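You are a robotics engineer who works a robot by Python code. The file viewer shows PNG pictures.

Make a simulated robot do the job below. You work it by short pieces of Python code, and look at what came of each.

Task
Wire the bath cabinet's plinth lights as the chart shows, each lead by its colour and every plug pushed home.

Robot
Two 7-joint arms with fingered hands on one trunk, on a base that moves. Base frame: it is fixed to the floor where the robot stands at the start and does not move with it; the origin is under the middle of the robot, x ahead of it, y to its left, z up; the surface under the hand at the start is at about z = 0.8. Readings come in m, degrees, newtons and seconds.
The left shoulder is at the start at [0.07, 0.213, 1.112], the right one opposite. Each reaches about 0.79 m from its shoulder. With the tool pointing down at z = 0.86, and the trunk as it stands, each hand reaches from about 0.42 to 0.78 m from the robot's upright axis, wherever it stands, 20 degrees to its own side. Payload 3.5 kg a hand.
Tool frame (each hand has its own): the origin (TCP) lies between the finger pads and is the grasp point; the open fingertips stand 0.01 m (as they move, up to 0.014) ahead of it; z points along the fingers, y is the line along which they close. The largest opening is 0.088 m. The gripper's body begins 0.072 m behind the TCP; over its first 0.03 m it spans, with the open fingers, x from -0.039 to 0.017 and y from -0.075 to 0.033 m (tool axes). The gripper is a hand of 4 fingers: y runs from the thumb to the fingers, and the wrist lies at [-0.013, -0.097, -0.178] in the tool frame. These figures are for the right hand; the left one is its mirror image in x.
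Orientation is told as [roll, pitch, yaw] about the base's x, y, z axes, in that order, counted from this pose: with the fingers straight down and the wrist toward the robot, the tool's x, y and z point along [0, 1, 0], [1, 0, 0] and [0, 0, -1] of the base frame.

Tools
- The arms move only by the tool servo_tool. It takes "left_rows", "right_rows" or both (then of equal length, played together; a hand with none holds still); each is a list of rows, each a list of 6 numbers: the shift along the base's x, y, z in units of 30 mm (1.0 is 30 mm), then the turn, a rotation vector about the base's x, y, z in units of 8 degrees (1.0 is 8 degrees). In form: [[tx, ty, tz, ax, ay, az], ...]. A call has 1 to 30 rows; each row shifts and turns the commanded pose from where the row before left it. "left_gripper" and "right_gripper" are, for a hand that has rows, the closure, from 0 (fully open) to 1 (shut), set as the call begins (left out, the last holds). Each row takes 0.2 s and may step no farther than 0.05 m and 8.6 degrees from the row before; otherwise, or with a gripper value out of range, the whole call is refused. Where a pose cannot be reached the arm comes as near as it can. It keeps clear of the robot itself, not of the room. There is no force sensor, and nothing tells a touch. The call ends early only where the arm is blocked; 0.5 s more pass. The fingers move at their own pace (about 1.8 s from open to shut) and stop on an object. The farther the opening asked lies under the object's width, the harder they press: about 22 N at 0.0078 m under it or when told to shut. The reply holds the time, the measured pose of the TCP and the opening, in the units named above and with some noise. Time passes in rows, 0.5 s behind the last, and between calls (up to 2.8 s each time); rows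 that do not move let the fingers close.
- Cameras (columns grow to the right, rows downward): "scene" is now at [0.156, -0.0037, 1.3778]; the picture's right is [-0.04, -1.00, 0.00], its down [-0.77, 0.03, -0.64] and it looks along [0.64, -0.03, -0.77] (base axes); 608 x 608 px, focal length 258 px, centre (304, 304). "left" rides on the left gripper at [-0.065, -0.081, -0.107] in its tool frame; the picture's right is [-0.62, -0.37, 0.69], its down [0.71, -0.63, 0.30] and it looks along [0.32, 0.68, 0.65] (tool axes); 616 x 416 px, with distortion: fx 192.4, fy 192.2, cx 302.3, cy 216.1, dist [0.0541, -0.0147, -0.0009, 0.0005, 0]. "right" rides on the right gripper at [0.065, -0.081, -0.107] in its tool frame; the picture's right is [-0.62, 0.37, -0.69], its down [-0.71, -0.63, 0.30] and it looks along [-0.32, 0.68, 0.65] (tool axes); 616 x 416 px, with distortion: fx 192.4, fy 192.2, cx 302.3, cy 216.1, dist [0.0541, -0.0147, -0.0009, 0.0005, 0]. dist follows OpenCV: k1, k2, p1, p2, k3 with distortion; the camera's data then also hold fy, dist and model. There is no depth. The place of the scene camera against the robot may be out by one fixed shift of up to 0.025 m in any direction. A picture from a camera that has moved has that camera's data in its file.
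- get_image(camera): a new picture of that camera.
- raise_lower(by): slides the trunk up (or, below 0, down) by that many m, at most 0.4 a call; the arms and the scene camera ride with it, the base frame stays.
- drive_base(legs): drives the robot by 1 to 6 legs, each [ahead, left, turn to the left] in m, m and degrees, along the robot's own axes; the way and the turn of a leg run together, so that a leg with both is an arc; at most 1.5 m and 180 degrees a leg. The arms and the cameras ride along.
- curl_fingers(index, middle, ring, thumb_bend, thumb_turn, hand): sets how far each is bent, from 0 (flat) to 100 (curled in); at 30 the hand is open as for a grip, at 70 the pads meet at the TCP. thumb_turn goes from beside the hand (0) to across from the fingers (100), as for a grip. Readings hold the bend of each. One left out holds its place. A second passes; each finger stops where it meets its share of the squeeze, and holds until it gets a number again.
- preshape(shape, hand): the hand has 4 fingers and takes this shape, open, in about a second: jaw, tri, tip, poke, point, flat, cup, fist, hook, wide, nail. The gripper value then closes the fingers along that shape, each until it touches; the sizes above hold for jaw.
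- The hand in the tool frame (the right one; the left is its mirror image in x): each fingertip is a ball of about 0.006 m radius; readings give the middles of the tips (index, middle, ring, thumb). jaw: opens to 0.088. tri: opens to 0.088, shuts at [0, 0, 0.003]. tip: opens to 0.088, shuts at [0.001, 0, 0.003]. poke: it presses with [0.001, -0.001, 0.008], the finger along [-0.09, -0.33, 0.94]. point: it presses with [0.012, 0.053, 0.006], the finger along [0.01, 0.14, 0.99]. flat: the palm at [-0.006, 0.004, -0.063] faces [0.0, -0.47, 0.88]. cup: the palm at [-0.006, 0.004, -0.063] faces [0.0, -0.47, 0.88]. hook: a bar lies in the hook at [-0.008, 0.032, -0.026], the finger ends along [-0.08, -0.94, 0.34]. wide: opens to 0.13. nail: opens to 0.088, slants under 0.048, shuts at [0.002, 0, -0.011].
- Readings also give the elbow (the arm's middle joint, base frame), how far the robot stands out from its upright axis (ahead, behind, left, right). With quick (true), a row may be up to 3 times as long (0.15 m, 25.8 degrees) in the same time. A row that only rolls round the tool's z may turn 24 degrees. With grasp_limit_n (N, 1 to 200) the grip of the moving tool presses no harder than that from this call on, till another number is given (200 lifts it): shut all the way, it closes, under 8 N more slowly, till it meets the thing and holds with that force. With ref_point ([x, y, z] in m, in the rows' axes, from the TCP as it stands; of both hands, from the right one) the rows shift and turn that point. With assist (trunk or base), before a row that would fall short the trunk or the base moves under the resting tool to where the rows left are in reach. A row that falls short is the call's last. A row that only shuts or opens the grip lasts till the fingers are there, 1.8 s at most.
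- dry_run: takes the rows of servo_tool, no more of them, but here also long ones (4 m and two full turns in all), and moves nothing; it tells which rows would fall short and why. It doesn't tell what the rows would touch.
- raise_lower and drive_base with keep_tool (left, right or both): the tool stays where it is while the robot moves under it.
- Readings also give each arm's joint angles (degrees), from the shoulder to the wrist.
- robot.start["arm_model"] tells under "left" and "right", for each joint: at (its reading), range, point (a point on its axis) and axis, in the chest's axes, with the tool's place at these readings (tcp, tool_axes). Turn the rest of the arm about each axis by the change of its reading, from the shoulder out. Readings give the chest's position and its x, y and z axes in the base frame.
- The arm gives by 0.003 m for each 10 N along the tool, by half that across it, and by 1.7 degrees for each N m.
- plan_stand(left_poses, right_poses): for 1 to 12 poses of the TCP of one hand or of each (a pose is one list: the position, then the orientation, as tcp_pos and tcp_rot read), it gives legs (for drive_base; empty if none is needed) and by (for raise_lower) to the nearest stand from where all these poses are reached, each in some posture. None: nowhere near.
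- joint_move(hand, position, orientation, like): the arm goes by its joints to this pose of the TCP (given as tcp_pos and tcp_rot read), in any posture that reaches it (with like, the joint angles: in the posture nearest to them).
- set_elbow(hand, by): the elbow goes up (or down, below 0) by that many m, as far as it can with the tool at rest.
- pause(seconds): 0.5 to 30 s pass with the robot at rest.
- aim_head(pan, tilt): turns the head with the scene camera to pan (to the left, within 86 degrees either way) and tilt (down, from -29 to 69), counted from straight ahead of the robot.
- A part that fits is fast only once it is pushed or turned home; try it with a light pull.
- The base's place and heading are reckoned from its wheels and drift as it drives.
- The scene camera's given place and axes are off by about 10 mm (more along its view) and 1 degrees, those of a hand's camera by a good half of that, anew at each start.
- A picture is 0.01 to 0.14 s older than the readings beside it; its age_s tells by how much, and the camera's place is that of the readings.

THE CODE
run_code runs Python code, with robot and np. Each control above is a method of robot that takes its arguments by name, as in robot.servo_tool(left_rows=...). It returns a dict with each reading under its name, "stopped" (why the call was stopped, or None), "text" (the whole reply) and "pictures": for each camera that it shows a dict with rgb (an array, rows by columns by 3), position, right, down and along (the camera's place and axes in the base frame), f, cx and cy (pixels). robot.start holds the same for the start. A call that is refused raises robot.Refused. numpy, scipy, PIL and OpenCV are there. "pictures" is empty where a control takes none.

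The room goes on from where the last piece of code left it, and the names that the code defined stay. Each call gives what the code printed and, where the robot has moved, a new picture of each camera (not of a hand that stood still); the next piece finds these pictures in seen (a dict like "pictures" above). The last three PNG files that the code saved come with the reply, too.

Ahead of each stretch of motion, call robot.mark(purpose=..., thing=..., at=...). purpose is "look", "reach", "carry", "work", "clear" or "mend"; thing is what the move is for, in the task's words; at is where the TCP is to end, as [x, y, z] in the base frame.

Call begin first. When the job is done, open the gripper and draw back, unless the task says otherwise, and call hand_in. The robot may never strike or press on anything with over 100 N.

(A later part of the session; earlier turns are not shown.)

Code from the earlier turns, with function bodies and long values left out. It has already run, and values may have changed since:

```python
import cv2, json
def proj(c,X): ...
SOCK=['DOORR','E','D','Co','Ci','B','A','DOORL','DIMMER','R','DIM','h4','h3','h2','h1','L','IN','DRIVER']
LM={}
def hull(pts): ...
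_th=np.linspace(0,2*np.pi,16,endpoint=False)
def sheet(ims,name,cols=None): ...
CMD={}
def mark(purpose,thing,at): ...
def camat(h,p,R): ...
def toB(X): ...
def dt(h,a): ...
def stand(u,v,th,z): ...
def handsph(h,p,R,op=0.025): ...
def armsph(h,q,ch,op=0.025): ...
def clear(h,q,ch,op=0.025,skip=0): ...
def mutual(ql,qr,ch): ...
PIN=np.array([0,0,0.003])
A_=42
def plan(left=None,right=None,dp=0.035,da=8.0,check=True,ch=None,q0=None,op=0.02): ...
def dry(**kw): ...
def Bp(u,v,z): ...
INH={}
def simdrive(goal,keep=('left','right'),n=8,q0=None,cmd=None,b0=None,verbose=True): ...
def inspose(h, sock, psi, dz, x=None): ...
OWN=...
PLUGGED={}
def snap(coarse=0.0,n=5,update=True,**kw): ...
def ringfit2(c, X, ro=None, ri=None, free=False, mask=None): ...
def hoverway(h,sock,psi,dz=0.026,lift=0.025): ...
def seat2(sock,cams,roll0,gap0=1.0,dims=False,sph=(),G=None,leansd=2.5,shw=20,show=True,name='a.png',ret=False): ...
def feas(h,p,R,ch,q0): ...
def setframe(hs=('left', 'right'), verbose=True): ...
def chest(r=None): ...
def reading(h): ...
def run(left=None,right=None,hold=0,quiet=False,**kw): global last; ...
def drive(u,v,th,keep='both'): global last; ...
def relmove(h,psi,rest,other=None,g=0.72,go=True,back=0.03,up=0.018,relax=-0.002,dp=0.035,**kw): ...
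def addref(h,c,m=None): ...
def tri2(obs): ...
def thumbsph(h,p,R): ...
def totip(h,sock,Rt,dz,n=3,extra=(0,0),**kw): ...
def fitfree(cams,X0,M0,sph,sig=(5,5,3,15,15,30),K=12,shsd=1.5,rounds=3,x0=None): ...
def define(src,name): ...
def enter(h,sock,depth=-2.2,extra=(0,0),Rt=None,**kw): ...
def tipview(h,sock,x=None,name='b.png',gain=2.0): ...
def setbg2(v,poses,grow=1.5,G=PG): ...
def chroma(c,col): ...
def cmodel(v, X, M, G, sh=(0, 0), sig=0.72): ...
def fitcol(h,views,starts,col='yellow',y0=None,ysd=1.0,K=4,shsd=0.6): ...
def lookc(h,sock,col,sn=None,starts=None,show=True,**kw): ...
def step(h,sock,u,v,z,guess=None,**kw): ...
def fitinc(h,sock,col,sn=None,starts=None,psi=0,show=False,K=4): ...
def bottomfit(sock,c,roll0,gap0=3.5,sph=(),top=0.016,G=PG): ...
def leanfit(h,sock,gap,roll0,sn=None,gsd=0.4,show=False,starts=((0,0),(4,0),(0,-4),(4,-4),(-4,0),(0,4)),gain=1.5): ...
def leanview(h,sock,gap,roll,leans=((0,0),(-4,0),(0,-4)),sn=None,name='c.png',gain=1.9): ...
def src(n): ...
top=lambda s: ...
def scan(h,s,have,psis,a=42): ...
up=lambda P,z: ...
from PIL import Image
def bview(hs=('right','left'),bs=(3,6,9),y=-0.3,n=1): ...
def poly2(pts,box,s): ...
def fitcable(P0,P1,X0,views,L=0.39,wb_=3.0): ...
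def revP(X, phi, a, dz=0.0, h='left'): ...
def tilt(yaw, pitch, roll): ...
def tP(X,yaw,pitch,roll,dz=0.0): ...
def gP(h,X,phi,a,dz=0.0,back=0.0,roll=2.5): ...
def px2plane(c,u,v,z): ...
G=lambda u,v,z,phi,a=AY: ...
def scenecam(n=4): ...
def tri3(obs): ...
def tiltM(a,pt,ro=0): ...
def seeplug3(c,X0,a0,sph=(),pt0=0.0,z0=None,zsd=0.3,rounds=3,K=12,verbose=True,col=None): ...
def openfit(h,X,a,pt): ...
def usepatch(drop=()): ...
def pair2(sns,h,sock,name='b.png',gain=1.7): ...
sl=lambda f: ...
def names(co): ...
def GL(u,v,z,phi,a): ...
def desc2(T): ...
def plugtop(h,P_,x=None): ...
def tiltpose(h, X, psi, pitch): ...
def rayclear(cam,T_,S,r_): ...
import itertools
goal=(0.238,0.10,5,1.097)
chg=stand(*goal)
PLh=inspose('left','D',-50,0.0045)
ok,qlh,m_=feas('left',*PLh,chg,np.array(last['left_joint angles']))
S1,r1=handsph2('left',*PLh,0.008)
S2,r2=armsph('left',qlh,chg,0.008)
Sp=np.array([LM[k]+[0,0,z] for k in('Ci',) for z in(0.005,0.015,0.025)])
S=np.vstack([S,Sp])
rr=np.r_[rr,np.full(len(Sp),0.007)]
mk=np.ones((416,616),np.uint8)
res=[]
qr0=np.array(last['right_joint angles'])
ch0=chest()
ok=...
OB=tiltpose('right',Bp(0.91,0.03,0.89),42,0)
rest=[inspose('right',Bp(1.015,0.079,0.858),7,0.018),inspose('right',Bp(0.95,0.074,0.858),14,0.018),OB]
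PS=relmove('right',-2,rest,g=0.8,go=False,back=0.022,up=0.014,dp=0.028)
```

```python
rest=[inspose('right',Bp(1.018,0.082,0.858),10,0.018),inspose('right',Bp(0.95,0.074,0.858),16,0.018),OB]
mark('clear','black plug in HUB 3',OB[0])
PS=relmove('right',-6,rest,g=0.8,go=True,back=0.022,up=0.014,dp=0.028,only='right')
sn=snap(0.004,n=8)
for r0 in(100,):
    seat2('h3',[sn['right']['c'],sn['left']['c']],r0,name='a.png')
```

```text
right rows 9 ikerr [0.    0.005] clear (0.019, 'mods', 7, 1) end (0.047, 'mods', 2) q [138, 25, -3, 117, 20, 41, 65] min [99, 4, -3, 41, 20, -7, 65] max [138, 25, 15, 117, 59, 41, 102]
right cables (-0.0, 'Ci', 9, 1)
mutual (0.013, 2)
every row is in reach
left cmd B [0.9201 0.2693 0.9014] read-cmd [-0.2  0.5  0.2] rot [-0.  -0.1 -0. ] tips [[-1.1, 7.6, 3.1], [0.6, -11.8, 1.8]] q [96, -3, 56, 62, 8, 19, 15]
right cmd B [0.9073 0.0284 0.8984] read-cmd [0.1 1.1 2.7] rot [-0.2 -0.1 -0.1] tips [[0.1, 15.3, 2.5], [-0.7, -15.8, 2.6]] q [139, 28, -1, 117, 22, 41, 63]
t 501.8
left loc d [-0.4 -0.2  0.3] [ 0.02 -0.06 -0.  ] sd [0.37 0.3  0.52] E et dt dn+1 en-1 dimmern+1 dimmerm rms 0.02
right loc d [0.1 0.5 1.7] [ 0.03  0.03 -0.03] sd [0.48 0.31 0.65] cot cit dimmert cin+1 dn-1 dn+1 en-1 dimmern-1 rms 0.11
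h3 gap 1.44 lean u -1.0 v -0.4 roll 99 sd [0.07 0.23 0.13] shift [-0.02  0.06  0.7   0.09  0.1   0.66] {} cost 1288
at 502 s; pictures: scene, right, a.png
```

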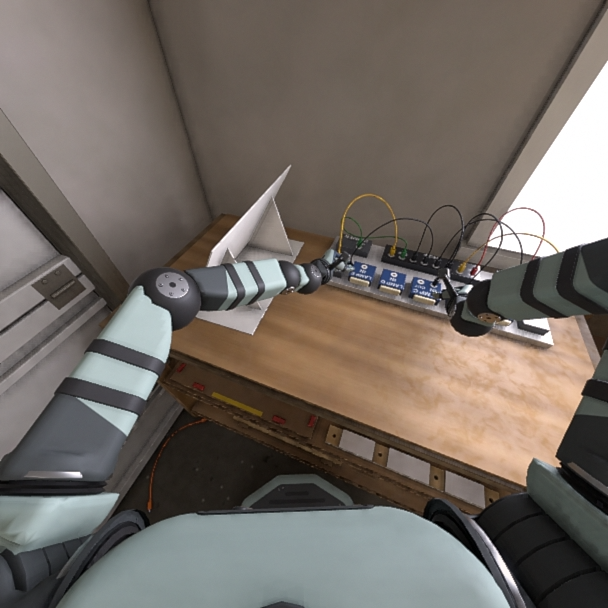

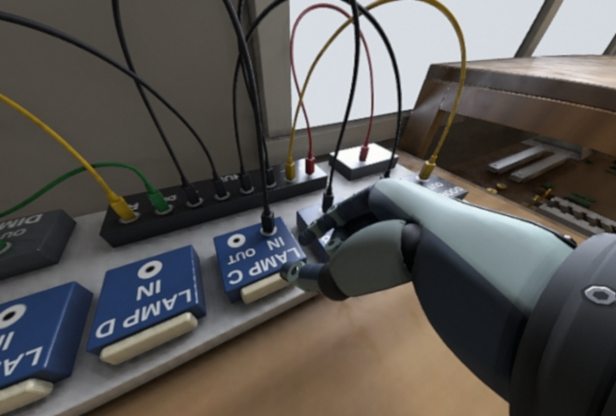

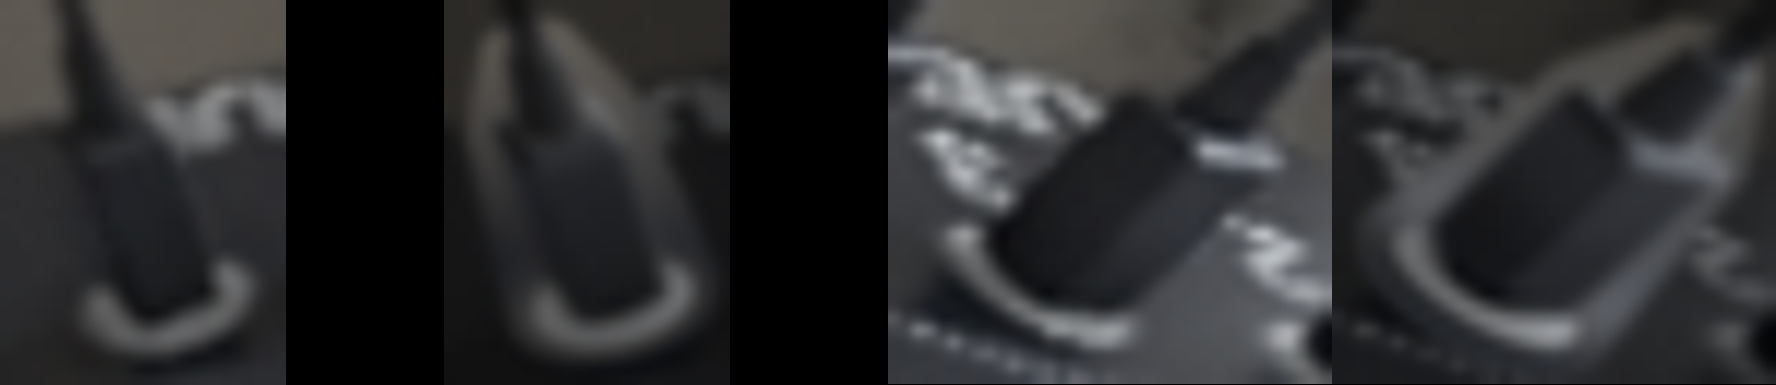

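```python
sn=snap(0.002,n=8)
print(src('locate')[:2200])
q,ch=simdrive(goal)
```

```text
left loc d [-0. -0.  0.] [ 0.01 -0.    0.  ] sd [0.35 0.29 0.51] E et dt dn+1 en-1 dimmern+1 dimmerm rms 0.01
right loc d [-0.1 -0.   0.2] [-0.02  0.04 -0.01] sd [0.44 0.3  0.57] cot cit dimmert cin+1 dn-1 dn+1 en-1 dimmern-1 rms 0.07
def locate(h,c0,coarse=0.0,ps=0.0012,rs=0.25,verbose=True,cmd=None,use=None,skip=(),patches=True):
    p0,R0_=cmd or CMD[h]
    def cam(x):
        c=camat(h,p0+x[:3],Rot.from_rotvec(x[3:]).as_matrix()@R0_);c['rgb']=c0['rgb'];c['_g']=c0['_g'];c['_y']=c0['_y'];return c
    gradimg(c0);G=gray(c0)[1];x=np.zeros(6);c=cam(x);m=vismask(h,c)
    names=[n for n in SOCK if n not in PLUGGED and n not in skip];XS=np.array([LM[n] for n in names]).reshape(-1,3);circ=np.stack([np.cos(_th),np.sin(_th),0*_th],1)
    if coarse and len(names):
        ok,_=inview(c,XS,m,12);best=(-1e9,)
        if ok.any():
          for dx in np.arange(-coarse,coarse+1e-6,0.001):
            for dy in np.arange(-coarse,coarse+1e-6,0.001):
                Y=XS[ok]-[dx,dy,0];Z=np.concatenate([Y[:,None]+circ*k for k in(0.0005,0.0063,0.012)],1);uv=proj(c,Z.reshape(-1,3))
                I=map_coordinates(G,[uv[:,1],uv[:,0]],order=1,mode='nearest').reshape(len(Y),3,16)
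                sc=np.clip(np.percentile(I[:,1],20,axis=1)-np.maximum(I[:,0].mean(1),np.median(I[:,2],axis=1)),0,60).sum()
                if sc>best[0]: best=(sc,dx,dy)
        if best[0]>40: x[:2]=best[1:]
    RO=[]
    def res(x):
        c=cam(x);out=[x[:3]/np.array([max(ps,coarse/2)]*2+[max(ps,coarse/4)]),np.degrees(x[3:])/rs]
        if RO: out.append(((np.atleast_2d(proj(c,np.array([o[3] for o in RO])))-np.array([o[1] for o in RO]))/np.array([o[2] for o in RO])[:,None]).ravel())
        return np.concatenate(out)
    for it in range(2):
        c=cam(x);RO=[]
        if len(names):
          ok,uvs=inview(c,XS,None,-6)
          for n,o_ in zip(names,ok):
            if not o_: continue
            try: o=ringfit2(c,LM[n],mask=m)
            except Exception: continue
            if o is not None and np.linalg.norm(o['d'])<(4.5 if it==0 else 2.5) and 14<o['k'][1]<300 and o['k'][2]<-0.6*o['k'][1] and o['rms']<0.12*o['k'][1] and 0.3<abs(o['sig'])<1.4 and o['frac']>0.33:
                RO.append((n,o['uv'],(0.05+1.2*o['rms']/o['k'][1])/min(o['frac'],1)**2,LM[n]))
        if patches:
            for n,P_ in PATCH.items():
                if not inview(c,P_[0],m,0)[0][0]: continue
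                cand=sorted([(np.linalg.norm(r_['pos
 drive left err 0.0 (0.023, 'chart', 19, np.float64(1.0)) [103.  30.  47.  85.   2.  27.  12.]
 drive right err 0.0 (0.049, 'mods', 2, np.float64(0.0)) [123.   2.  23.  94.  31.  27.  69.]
at 502 s; pictures: none, as the robot has not moved
```

```python
c=sn['right']['c']
for n in('D','Co','E'):
    try:
        o=ringfit2(c,LM[n],mask=sn['right']['m']);print(n,{k:np.round(v,2) for k,v in o.items() if k in('d','k','rms','sig','frac')} if o else None)
    except Exception as e: print(n,'ERR',e)
print(SOCK)
for tgt in[(0.92,0.20,0.897,-48,4),(0.925,0.19,0.897,-45,0),(0.91,0.19,0.897,-50,0),(0.91,0.20,0.897,-40,0)]:
    PLp=tiltpose('left',Bp(*tgt[:3]),*tgt[3:]);ok,ql,ml=feas('left',*PLp,chest(),np.array(last['left_joint angles']));print(tgt,ok,ql.round(0),round(ml),mutual(ql,np.array(last['right_joint angles']),chest()))
    simdrive(goal,q0={'left':ql},cmd={'left':PLp,'right':CMD['right']})
```

```text
D None
Co None
E {'sig': np.float64(0.81), 'k': array([   45.16,   107.62, 17464.63,    -7.02,    -1.27]), 'rms': np.float64(1.67), 'frac': np.float64(0.13), 'd': array([-0.31, -0.24])}
['DOORR', 'E', 'D', 'Co', 'Ci', 'B', 'A', 'DOORL', 'DIMMER', 'R', 'DIM', 'h4', 'h3', 'h2', 'h1', 'L', 'IN', 'DRIVER']
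(0.92, 0.2, 0.897, -48, 4) True [ 89. -14.  77.  50.  29.  27.   1.] 7 0.068
 drive left err 0.0 (0.041, 'mods', 7, np.float64(0.0)) [93. 24. 74. 82. 30. 38.  8.]
 drive right err 0.0 (0.049, 'mods', 2, np.float64(0.0)) [123.   2.  23.  94.  31.  27.  69.]
(0.925, 0.19, 0.897, -45, 0) True [ 79. -18. 101.  42.  30.  40. -26.] 3 0.048
 drive left err 0.004 (0.041, 'mods', 7, np.float64(0.125)) [ 67.  20. 118.  77.  37.  56. -27.]
 drive right err 0.0 (0.049, 'mods', 2, np.float64(0.0)) [123.   2.  23.  94.  31.  27.  69.]
(0.91, 0.19, 0.897, -50, 0) True [ 89. -14.  81.  50.  34.  28.  -3.] 7 0.054
 drive left err 0.0 (0.047, 'chart', 17, np.float64(1.0)) [91. 24. 80. 82. 37. 38.  5.]
 drive right err 0.0 (0.049, 'mods', 2, np.float64(0.0)) [123.   2.  23.  94.  31.  27.  69.]
(0.91, 0.2, 0.897, -40, 0) True [ 89. -18.  83.  48.  40.  37.   4.] 3 0.049
 drive left err 0.0 (0.051, 'mods', 7, np.float64(0.0)) [81. 22. 97. 81. 48. 53.  4.]
 drive right err 0.0 (0.049, 'mods', 2, np.float64(0.0)) [123.   2.  23.  94.  31.  27.  69.]
at 502 s; pictures: none, as the robot has not moved
```

```python
PLp=tiltpose('left',Bp(0.92,0.205,0.897),-50,2)
PS=plan(left=[PLp],op=0.008,dp=0.025)
simdrive(goal,q0={'left':plan.Q['left'][-1]},cmd={'left':PLp,'right':CMD['right']})
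if dry(**PS):
    mark('carry','black lead',inspose('left','D',-50,0.014)[0])
    r=run(**PS,only='left')
    if not r['stopped']:
        drive(*goal[:3],keep='both')
        for h in CMD: CMD[h]=reading(h)
        sn=snap(0.014,n=6,ps=0.006,rs=0.8);sn=snap(0.003);setframe()
```

```text
left rows 4 ikerr [0.    0.001] clear (0.035, 'mods', 7, 1) end (0.041, 'mods', 7) q [98, -17, 60, 50, 27, 16, 18] min [96, -17, 56, 50, 8, 16, 15] max [98, -4, 60, 60, 27, 18, 18]
left cables (0.054, 'yR', 4, 1)
mutual (0.073, 4)
 drive left err 0.0 (0.041, 'mods', 7, np.float64(0.0)) [102.  21.  60.  81.  27.  31.  17.]
 drive right err 0.0 (0.049, 'mods', 2, np.float64(0.0)) [123.   2.  23.  94.  31.  27.  69.]
every row is in reach
left cmd B [0.9197 0.2084 0.9033] read-cmd [ 0.5  3.1 -0.1] rot [-0.1 -0.2  0.1] tips [[-1.1, 7.6, 3.1], [0.6, -11.8, 1.8]] q [98, -16, 60, 52, 26, 17, 19]
right cmd B [0.9074 0.0289 0.9003] read-cmd [0.1 0.5 0.5] rot [-0.2 -0.  -0.1] tips [[0.1, 15.3, 2.5], [-0.7, -15.8, 2.6]] q [139, 28, -1, 117, 22, 41, 63]
t 503.7
drive [-0.013 -0.05 ] -19.1 t 506.9 stopped None [0.243 0.099 5.576 1.097]
  left moved [ 0.  15.5  0.4] [-0.1  0.1  0.7] q [107.1, 20.6, 53.0, 85.6, 25.4, 30.3, 22.8]
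  right moved [ 2.  11.5 -0.6] [-0.4 -0.1  0.7] q [123.8, 2.1, 24.5, 95.9, 33.1, 28.8, 70.0]
left loc d [-0.5 -1.1  0.3] [ 0.04 -0.06 -0.02] sd [1.37 1.   2.35] D dt dn-1 dn+1 rms 0.07
right loc d [-0.1 -0.1  0.1] [ 0.04  0.06 -0.13] sd [0.55 0.36 0.94] cot cin+1 dn-1 dn+1 dimmern-1 hubn-1 rms 0.12
left loc d [-0. -0.  0.] [ 0.01 -0.01 -0.  ] sd [0.77 0.47 0.91] D dt dn-1 dn+1 rms 0.07
right loc d [ 0.2  0.  -0.2] [ 0.   -0.01  0.03] sd [0.54 0.32 0.72] cot cin+1 dn-1 dn+1 dimmern-1 rms 0.09
frame yaw -0.92 off at hands [[2.1, -11.3, 0.0], [-1.6, -11.7, 0.4]] base [0.243 0.099 5.52  1.097]
at 507 s; pictures: scene, right, left
```

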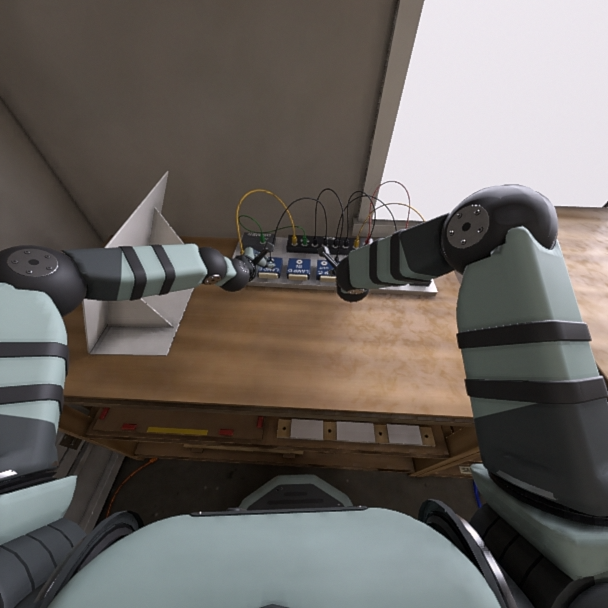

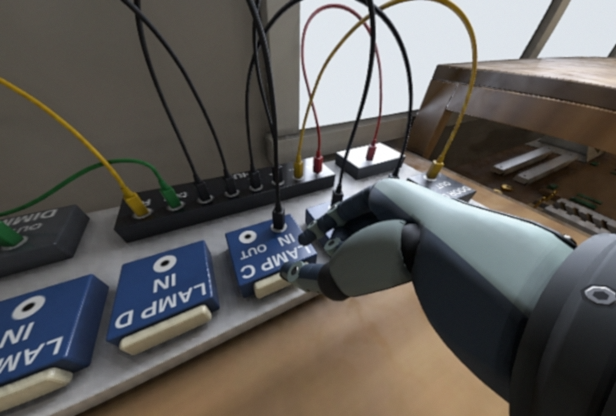

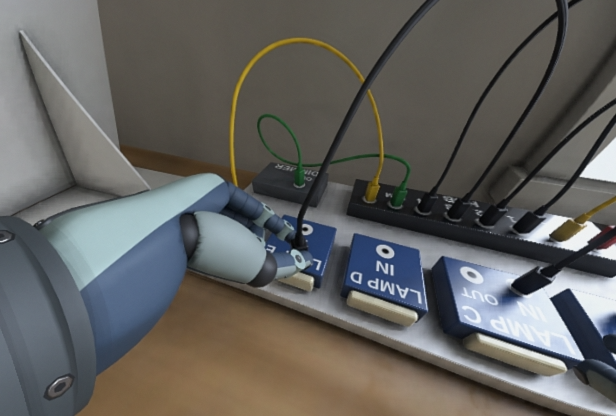

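```python
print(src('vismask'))
ims=[]
for h in('left','right'):
    c=sn[h]['c'];a=np.clip(np.asarray(c['rgb'])*1.3,0,255);m=sn[h]['m']
    a=a*np.where(m[...,None]>0,1,np.array([1,0.4,0.4]));ims.append(Image.fromarray(a.astype(np.uint8)))
sheet(ims,'a.png')
```

```text
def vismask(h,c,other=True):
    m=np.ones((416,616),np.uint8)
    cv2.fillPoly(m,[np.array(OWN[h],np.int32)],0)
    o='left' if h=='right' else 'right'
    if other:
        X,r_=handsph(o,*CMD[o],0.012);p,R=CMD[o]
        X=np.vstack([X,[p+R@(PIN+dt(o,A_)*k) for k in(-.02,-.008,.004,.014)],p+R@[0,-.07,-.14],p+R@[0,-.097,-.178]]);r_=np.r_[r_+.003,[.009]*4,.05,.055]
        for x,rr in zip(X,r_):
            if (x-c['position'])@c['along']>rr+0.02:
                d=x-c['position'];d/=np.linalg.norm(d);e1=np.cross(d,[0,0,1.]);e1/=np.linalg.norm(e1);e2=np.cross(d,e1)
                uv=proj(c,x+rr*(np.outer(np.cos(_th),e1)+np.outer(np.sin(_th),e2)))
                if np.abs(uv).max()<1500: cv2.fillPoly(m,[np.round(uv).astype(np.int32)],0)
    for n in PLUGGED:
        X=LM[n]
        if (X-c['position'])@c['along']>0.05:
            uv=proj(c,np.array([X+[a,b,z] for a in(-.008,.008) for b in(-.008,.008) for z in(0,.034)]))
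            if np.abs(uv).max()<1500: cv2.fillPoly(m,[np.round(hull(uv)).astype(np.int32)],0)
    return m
at 507 s; pictures: a.png
```

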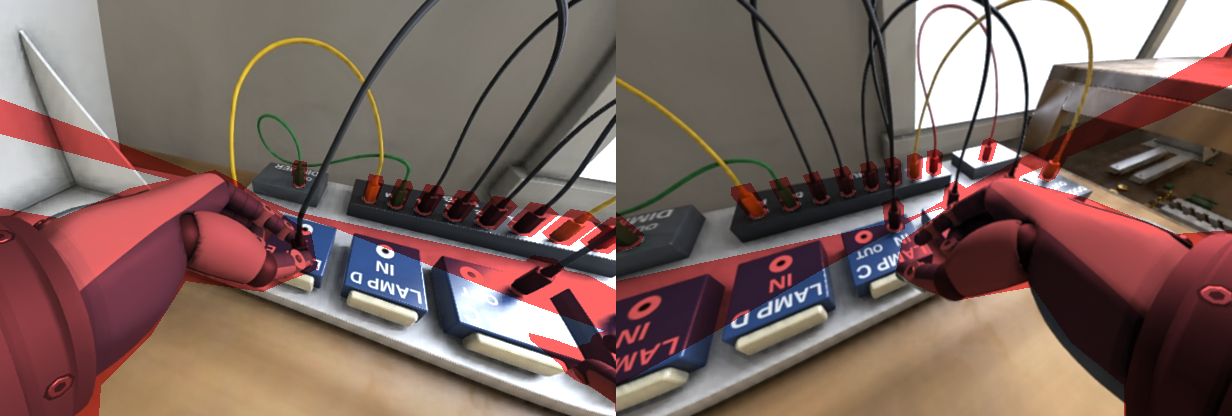

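```python
def sproj(c,X):
    d=np.atleast_2d(X)-c['position'];z=np.maximum(d@c['along'],1e-3);n=np.c_[d@c['right'],d@c['down']]/z[:,None];r=np.linalg.norm(n,axis=1);k=np.minimum(1,2.05/np.maximum(r,1e-9));n=n*k[:,None]
    return np.atleast_2d(proj(c,c['position']+n[:,:1]*c['right']+n[:,1:]*c['down']+c['along'])),r
def vismask(h,c,other=True):
    m=np.ones((416,616),np.uint8)
    cv2.fillPoly(m,[np.array(OWN[h],np.int32)],0)
    o='left' if h=='right' else 'right'
    if other:
        X,r_=handsph(o,*CMD[o],0.012);p,R=CMD[o]
        X=np.vstack([X,[p+R@(PIN+dt(o,A_)*k) for k in(-.02,-.008,.004,.014)],p+R@[0,-.07,-.14],p+R@[0,-.097,-.178]]);r_=np.r_[r_+.003,[.009]*4,.05,.055]
        for x,rr in zip(X,r_):
            if (x-c['position'])@c['along']>rr+0.02:
                d=x-c['position'];d/=np.linalg.norm(d);e1=np.cross(d,[0,0,1.]);e1/=np.linalg.norm(e1);e2=np.cross(d,e1)
                uv,r=sproj(c,x+rr*(np.outer(np.cos(_th),e1)+np.outer(np.sin(_th),e2)))
                if r.min()<2.0: cv2.fillPoly(m,[np.round(uv).astype(np.int32)],0)
    for n in PLUGGED:
        X=LM[n]
        if (X-c['position'])@c['along']>0.05:
            uv,r=sproj(c,np.array([X+[a,b,z] for a in(-.008,.008) for b in(-.008,.008) for z in(0,.034)]))
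            if r.min()<2.0: cv2.fillPoly(m,[np.round(hull(uv)).astype(np.int32)],0)
    return m
sn=snap(0.003,n=8);setframe()
x,xe=lookm('left',None)
W=hoverway('left','D',-50,0.014,0.012)
PS=plan(left=W,op=0.008,dp=0.022);dry(**PS)
```

```text
left loc d [ 0.4 -0.2 -0.4] [ 0.08 -0.03  0.05] sd [0.58 0.25 0.66] D Co dt dn-1 dn+1 rms 0.09
right loc d [-0.2 -0.2  0.1] [ 0.06  0.03 -0.01] sd [0.33 0.19 0.35] E D Co et dt cot cin+1 dn-1 dn+1 en-1 dimmern-1 rms 0.1
frame yaw -0.94 off at hands [[1.8, -11.1, 0.4], [-1.4, -11.5, 0.3]] base [0.243 0.098 5.539 1.097]
edge fit [ 4.1 -1.7 -0.6 39.9 -2.2  8.1] [20.  -2.7 19. ] y0 -2.1
  cost 693 edge 116 [ 3.8 -1.7  0.2 43.1 -0.3  1.6] tip [18.4 -1.8 20.4]
  cost 712 edge 115 [ 4.  -1.8  0.4 44.  -0.3  1.6] tip [18.1 -1.9 20.9]
  cost 714 edge 115 [ 3.8 -1.8  0.2 43.2 -0.5  1.6] tip [18.3 -2.  20.4]
  cost 770 edge 113 [ 3.9 -1.8  0.5 44.4 -0.1  1.7] tip [17.8 -1.8 21.2]
left rows 6 ikerr [0.    0.001] clear (0.033, 'mods', 7, 6) end (0.033, 'mods', 7) q [99, 0, 56, 52, 29, 17, 20] min [99, 0, 53, 52, 25, 17, 20] max [107, 20, 56, 85, 30, 30, 23]
left cables (0.07, 'yR', 0, 6)
mutual (0.039, 5)
every row is in reach
at 507 s; pictures: scene, a.png
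```

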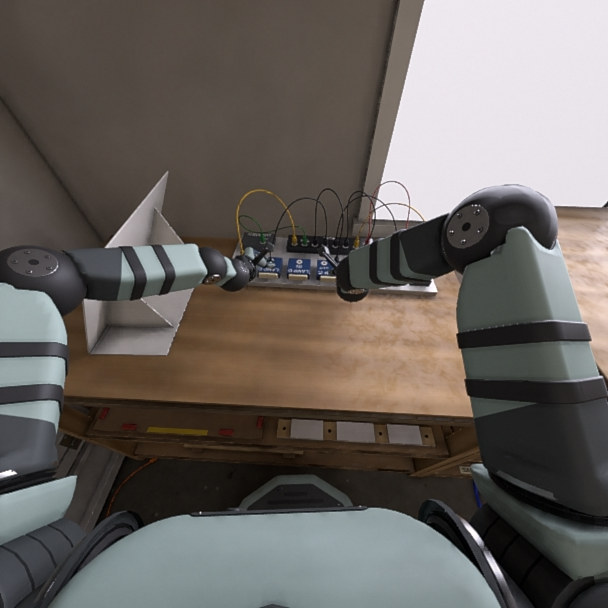

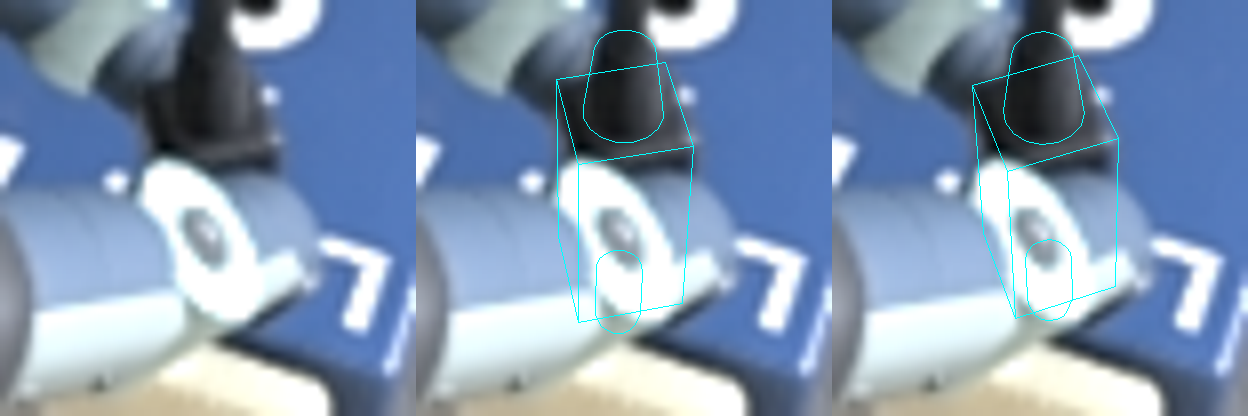

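```python
INH['left']=np.array([3.9,-1.8,0.1,42.5,-0.5,2.5])
for h in sn: addref(h,sn[h]['c'],sn[h]['m'])
W=hoverway('left','D',-50,0.013,0.010)
PS=plan(left=W,op=0.008,dp=0.022)
mark('carry','black lead',W[-1][0])
run(**PS,only='left')
sn=snap(0.004,n=10)
x,xe=lookm('left','D');tipview('left','D',x,gain=1.5)
```

```text
left rows 6 ikerr [0.    0.001] clear (0.032, 'mods', 7, 6) end (0.032, 'mods', 7) q [99, 0, 56, 53, 29, 17, 20] min [99, 0, 53, 53, 25, 17, 20] max [107, 20, 56, 85, 29, 30, 23]
left cables (0.07, 'g', 0, 6)
mutual (0.038, 5)
left cmd B [0.981  0.1478 0.8985] read-cmd [-0.3 -0.7  1. ] rot [ 0.  -0.1  0.1] tips [[-1.1, 7.6, 3.1], [0.6, -11.8, 1.8]] q [100, 0, 55, 54, 29, 18, 21]
right cmd B [0.908  0.0403 0.8997] read-cmd [-0.1 -0.9  0.1] rot [-0.1 -0.1  0.2] tips [[0.1, 15.3, 2.5], [-0.7, -15.8, 2.6]] q [124, 2, 24, 96, 33, 29, 70]
t 509.2
left loc d [-0.4 -0.9  1.2] [-0.05 -0.07  0.07] sd [0.24 0.22 0.38] D Co dt cin+1 dn-1 dn+1 en-1 hubn-1 rms 0.14
right loc d [-0.2 -0.5  0.2] [ 0.03 -0.08  0.03] sd [0.29 0.26 0.43] D Co et dt cot cin+1 dn-1 dn+1 en-1 hubn-1 rms 0.07
edge fit [ 4.1 -1.7 -0.5 45.6  2.5  5. ] [18.2 -0.6 20.9] y0 -2.1
  cost 1621 edge 217 [ 3.8 -1.5  0.  44.3 -0.2  5. ] tip [18.1 -1.6 20.7]
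  cost 1626 edge 217 [ 3.7 -1.5  0.  44.1 -0.2  4.5] tip [18.1 -1.7 20.6]
  cost 1629 edge 214 [ 3.7 -1.7  0.  44.7 -0.1  4.2] tip [17.9 -1.7 20.7]
  cost 1681 edge 214 [ 3.8 -1.5  0.  44.9 -0.3  4.7] tip [17.9 -1.6 20.9]
edge tip-socket (u,v,z) mm [ 1.22 -0.67 14.05] lean deg [ 4.3 -0.5]
fit tip-socket (u,v,z) mm [ 0.4  -1.23 14.27] lean deg [ 1.4 -1.2]
at 509 s; pictures: scene, left, a.png, b.png
```

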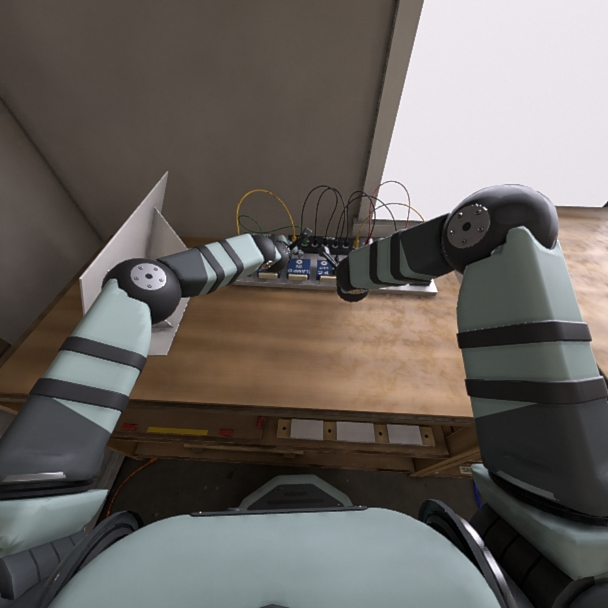

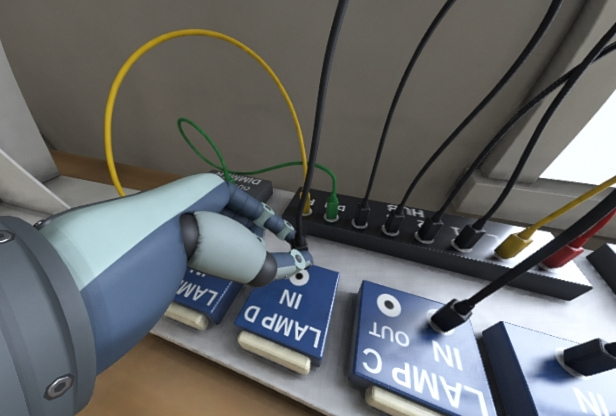

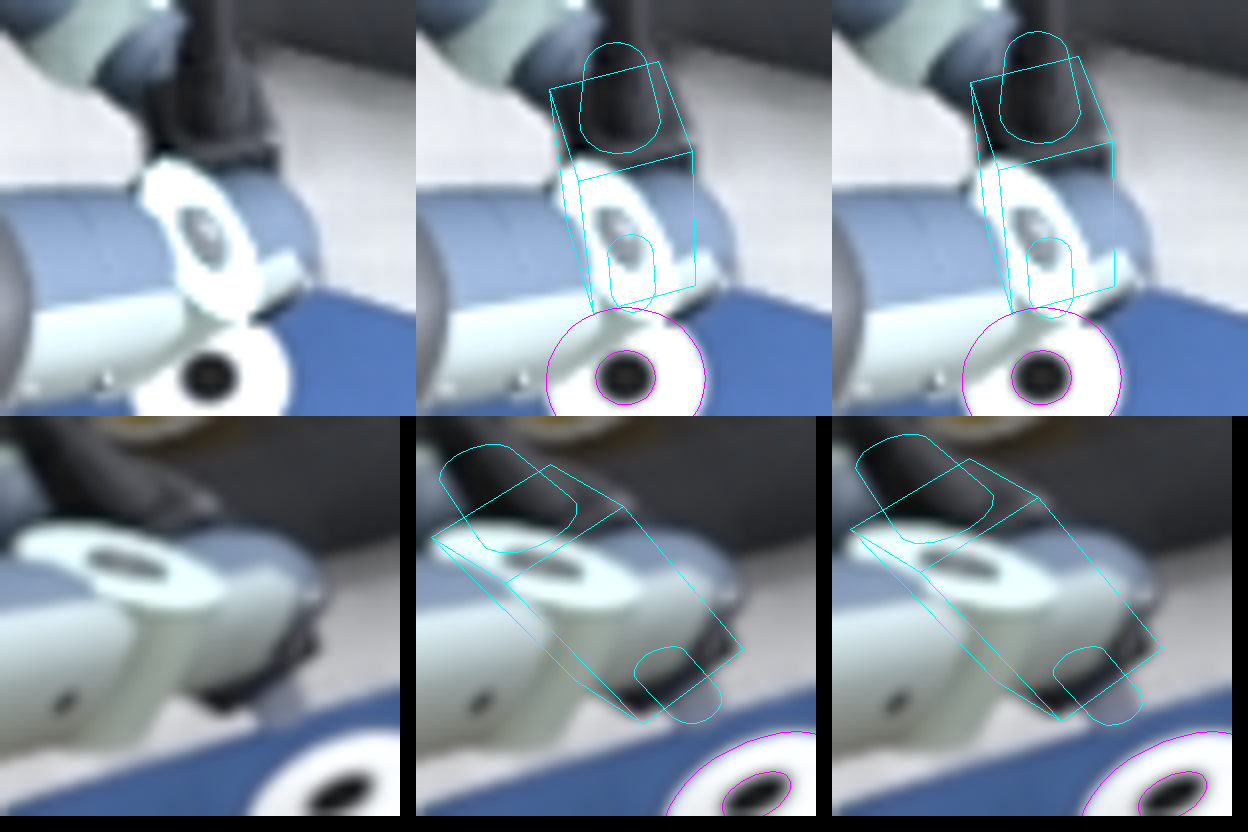

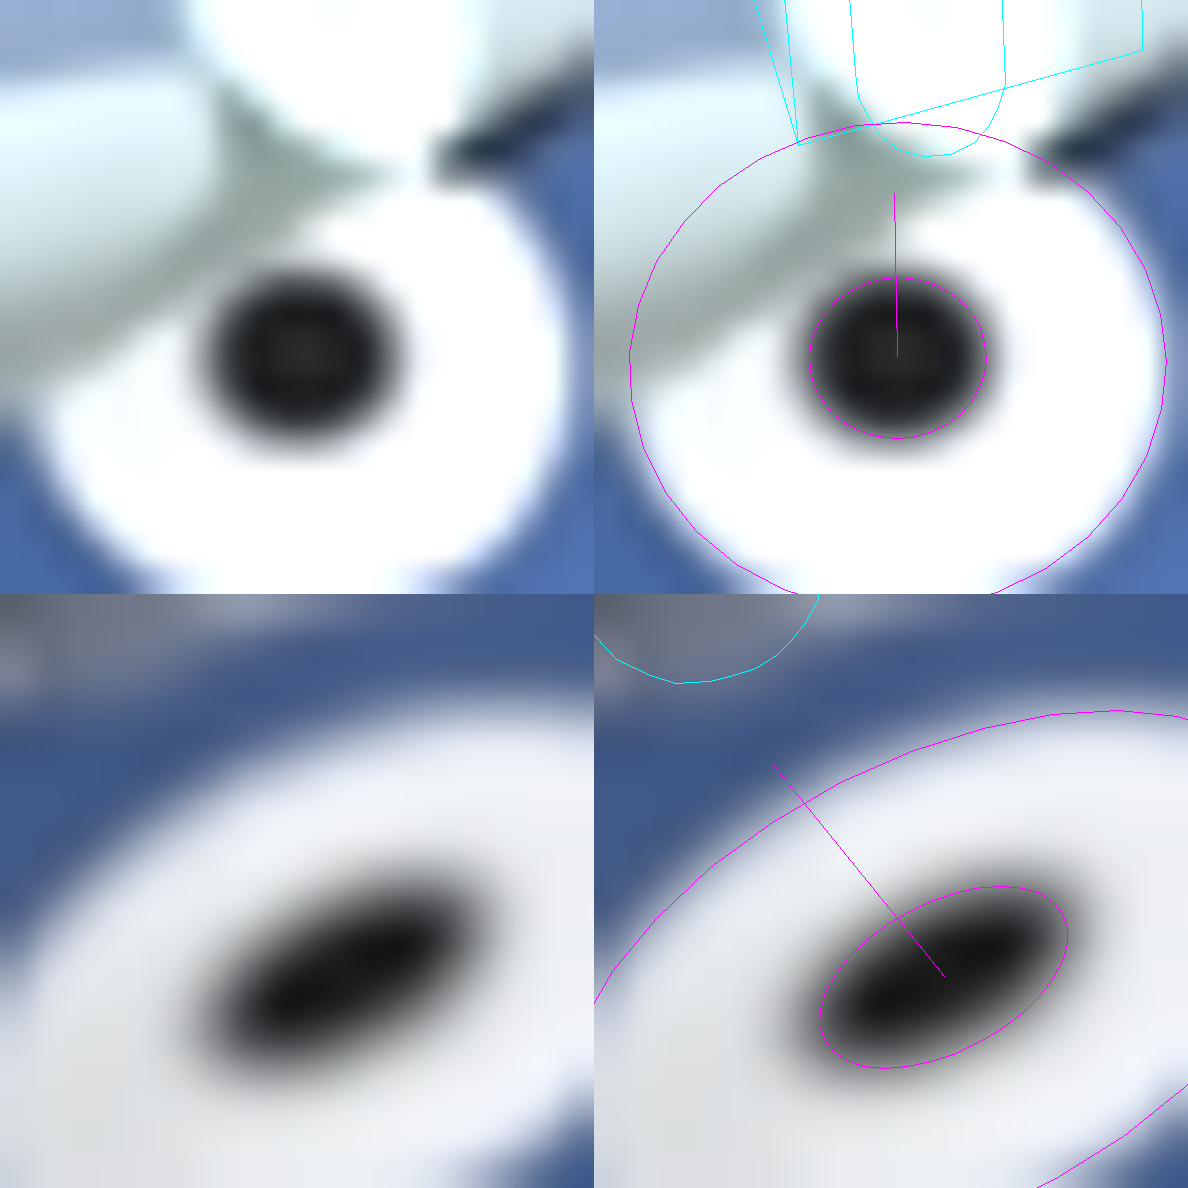

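```python
INH['left']=x.copy()
for h in sn: addref(h,sn[h]['c'],sn[h]['m'])
Rt=inspose('left','D',-50,0)[1]
mark('work','black plug into LAMP D IN',inspose('left','D',-50,-0.0095)[0])
totip('left','D',Rt,0.0045,extra=(-0.2,-0.35),only='left')
sn=snap(0.003,n=10)
x,xe=lookm('left','D');tipview('left','D',x,gain=1.3)
```

```text
left cmd B [0.9807 0.1472 0.8899] read-cmd [ 0.4 -0.7  0.6] rot [0.1 0.2 0. ] tips [[-1.1, 7.6, 3.1], [0.6, -11.8, 1.8]] q [98, -1, 55, 51, 30, 16, 20]
right cmd B [0.9078 0.0397 0.9   ] read-cmd [ 0.2 -0.4 -0.1] rot [-0.1 -0.   0.1] tips [[0.1, 15.3, 2.5], [-0.7, -15.8, 2.6]] q [124, 2, 24, 96, 33, 29, 70]
t 510.9
left loc d [ 0.7 -0.6  0.4] [-0.04  0.13  0.05] sd [0.17 0.17 0.29] Co dt cot cit cin-1 cin+1 dn-1 dn+1 en-1 dimmern-1 hubn-1 rms 0.06
right loc d [-0.  0. -0.] [ 0.    0.01 -0.02] sd [0.37 0.31 0.46] Co dt cot cin+1 dn-1 dn+1 en-1 rms 0.02
edge fit [ 3.9 -1.7  0.2 42.4 -1.9  0.3] [18.6 -2.5 20.3] y0 -2.1
  cost 1631 edge 206 [ 3.6 -1.7 -0.1 44.4  0.5  5.6] tip [18.  -1.5 20.5]
  cost 1681 edge 209 [ 4.1 -1.7 -0.1 43.8 -0.7  7.2] tip [18.5 -2.  20.6]
  cost 1711 edge 212 [ 3.9 -1.8 -0.1 44.3 -0.6  6.5] tip [18.2 -2.1 20.7]
  cost 1749 edge 212 [ 4.2 -1.6  0.  44.5 -0.5  6.5] tip [18.3 -1.8 21. ]
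edge tip-socket (u,v,z) mm [-0.61 -1.09  4.79] lean deg [-2.6  0.2]
fit tip-socket (u,v,z) mm [ 0.55 -0.88  5.12] lean deg [0.5 0.3]
at 511 s; pictures: scene, left, a.png, b.png
```

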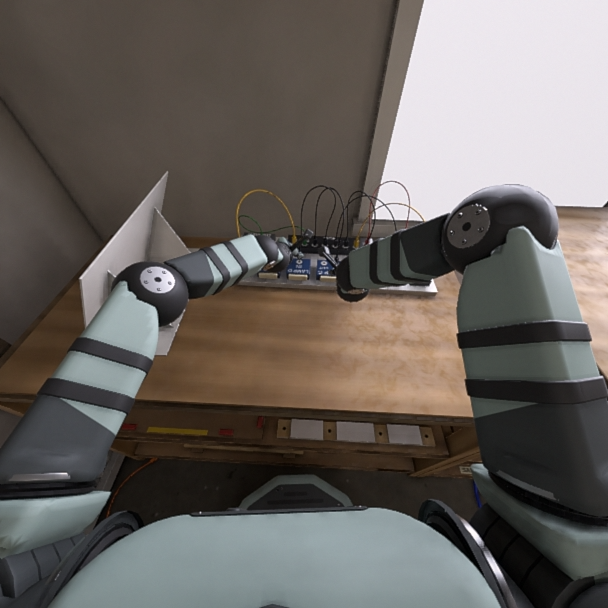

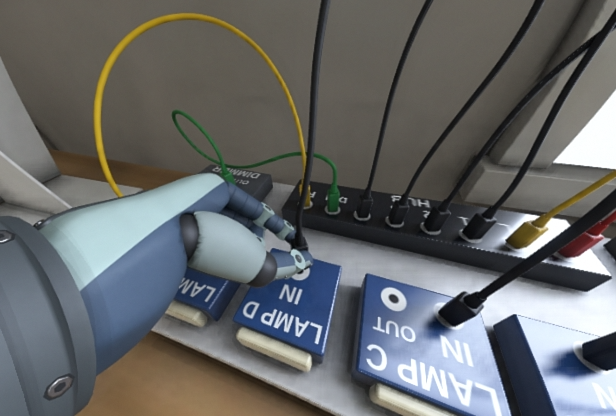

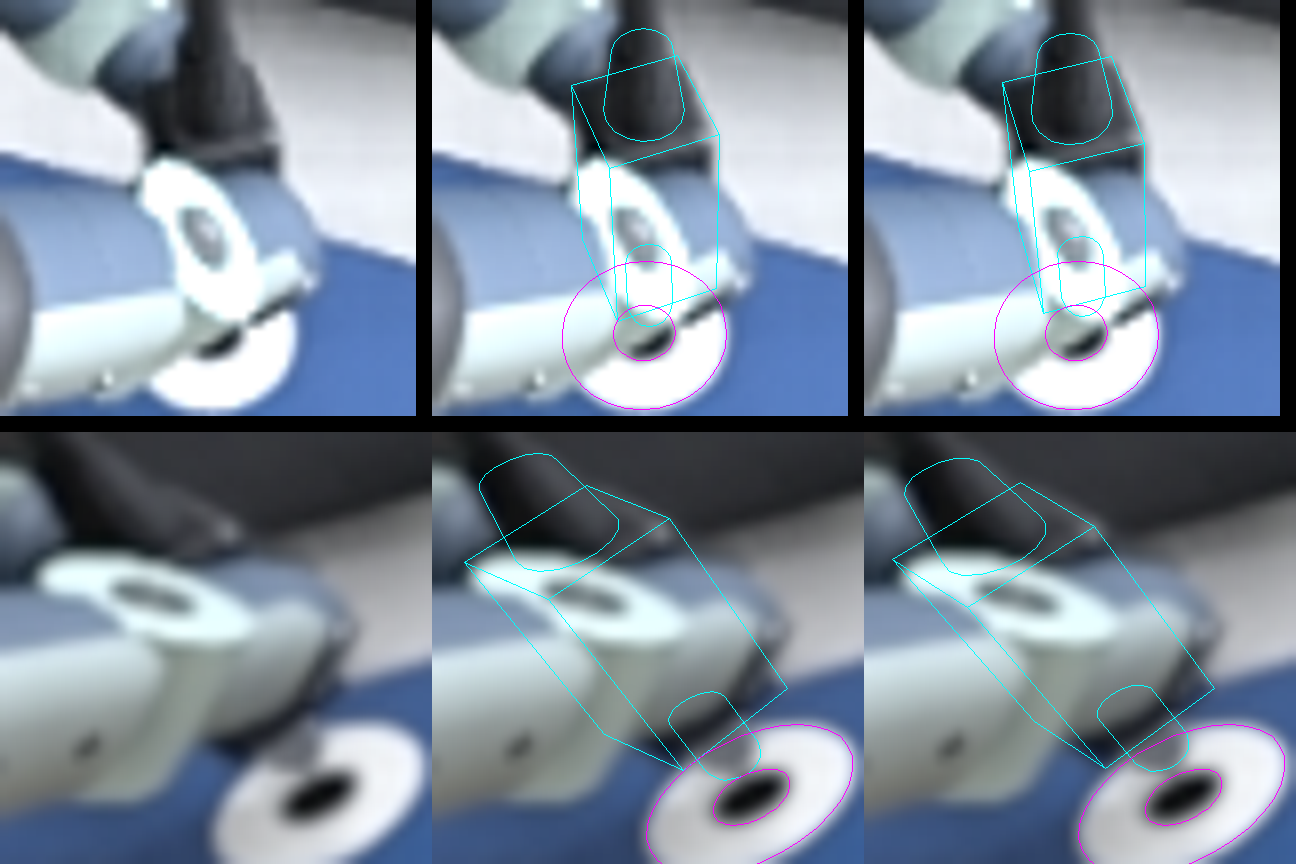

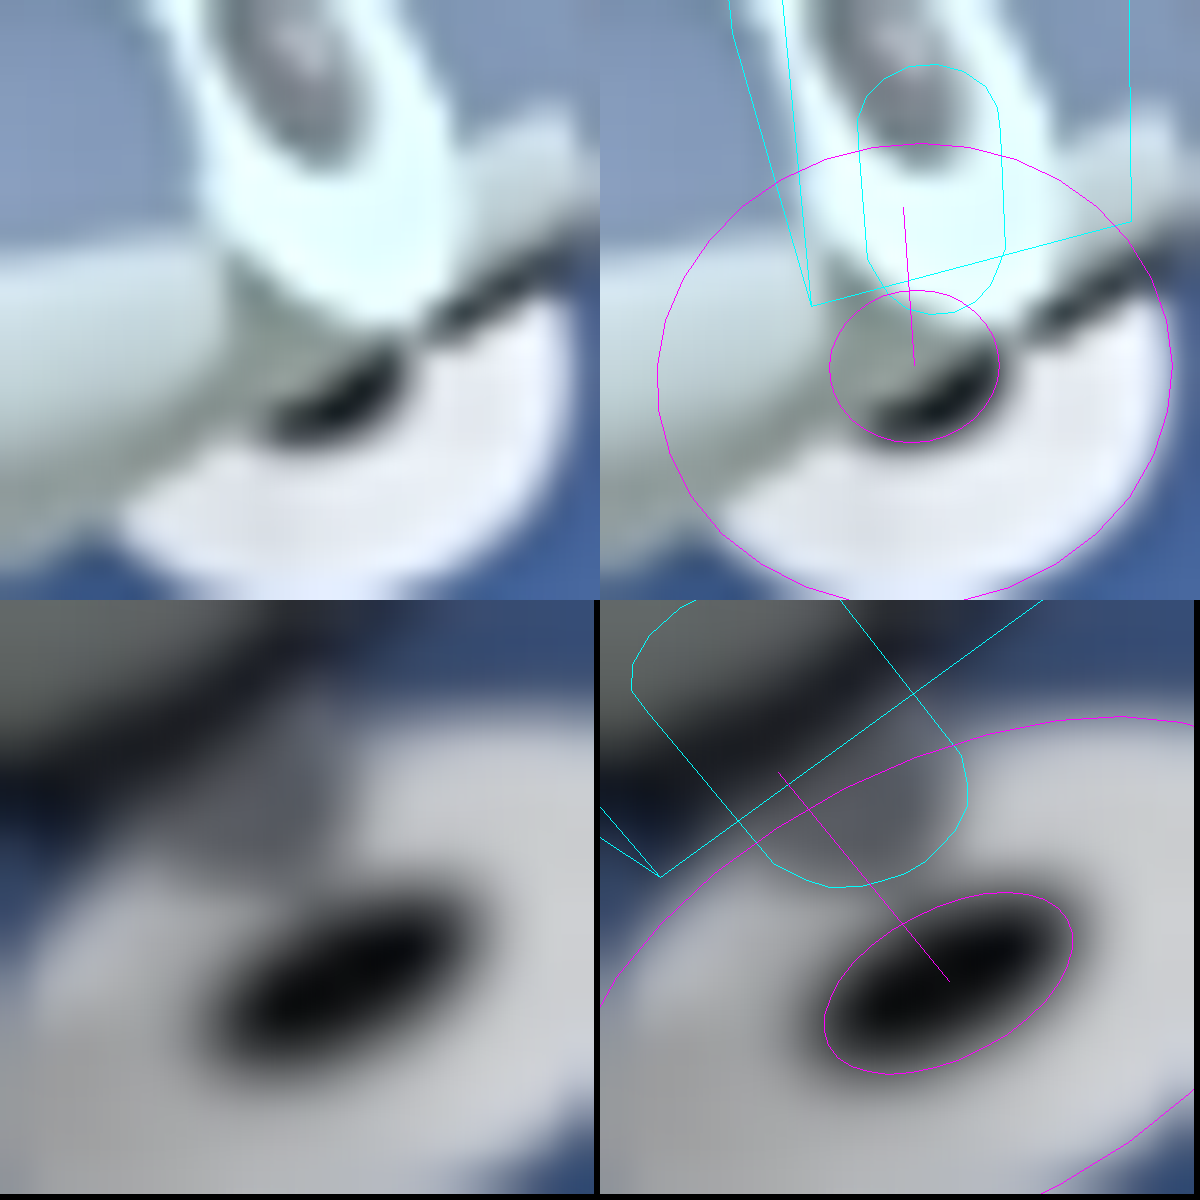

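```python
INH['left']=np.array([3.8,-1.7,-0.1,44.2,0.1,5.8])
addref('left',sn['left']['c'],sn['left']['m'])
sn0=sn
sn1=enter('left','D',-3.3,extra=(0.0,0.0),only='left')
pair2([sn0,sn1],'left','D',gain=1.4)
```

```text
t 511.8
from tip [ 0.3 -0.9  4.9] cmd tcp [-0.   2.6 24.1] true [-0.9  2.8 25.6] lag [-0.9  0.2  1.5] tip if rigid [-0.8  0.2 -1.8] marks ['Co', 'dt', 'cot', 'cit', 'cin-1', 'cin+1', 'dn-1', 'dn+1', 'en-1', 'dimmern-1'] [[-1.1, 7.6, 3.1], [-1.5, -10.8, 1.9]] t 511.8
at 512 s; pictures: scene, left, b.png
```

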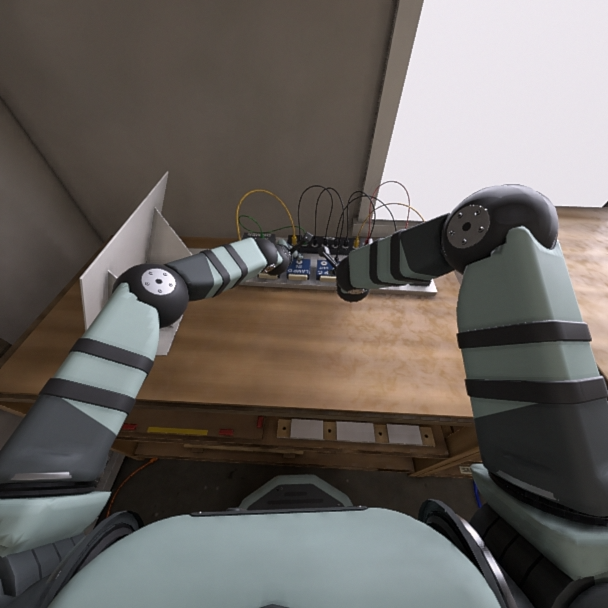

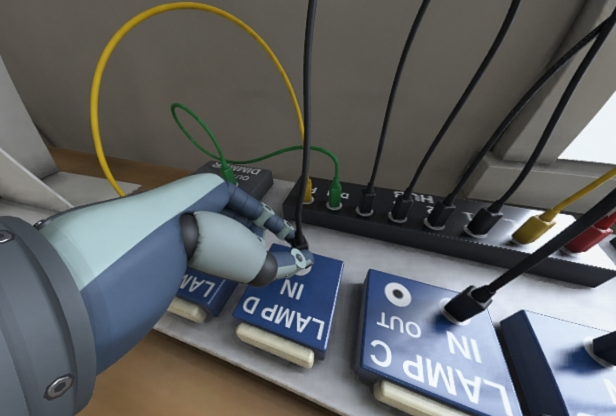

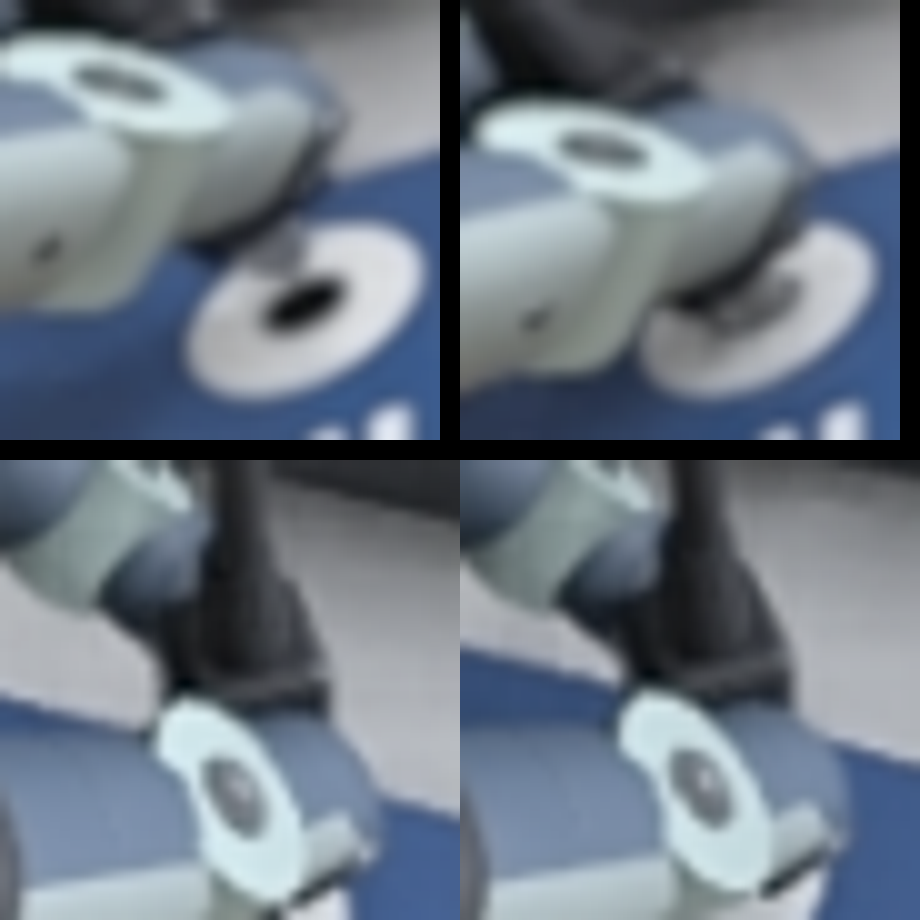

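```python
sn2=step('left','D',0.3,-0.3,-3.8,only='left',left_gripper=1,grasp_limit_n=16)
pair2([sn1,sn2],'left','D',gain=1.4)
leanview('left','D',6.0,40,leans=((0,0),(4,0),(0,4)),gain=1.5)
```

```text
t 512.7
cmd tcp [ 0.3  2.3 20.3] true [-0.2  3.3 23.3] lag [-0.5  1.   3. ] 10 marks [[-2.5, 7.9, 4.2], [-2.4, -9.9, 1.8]] t 512.7
at 513 s; pictures: scene, b.png, c.png
```

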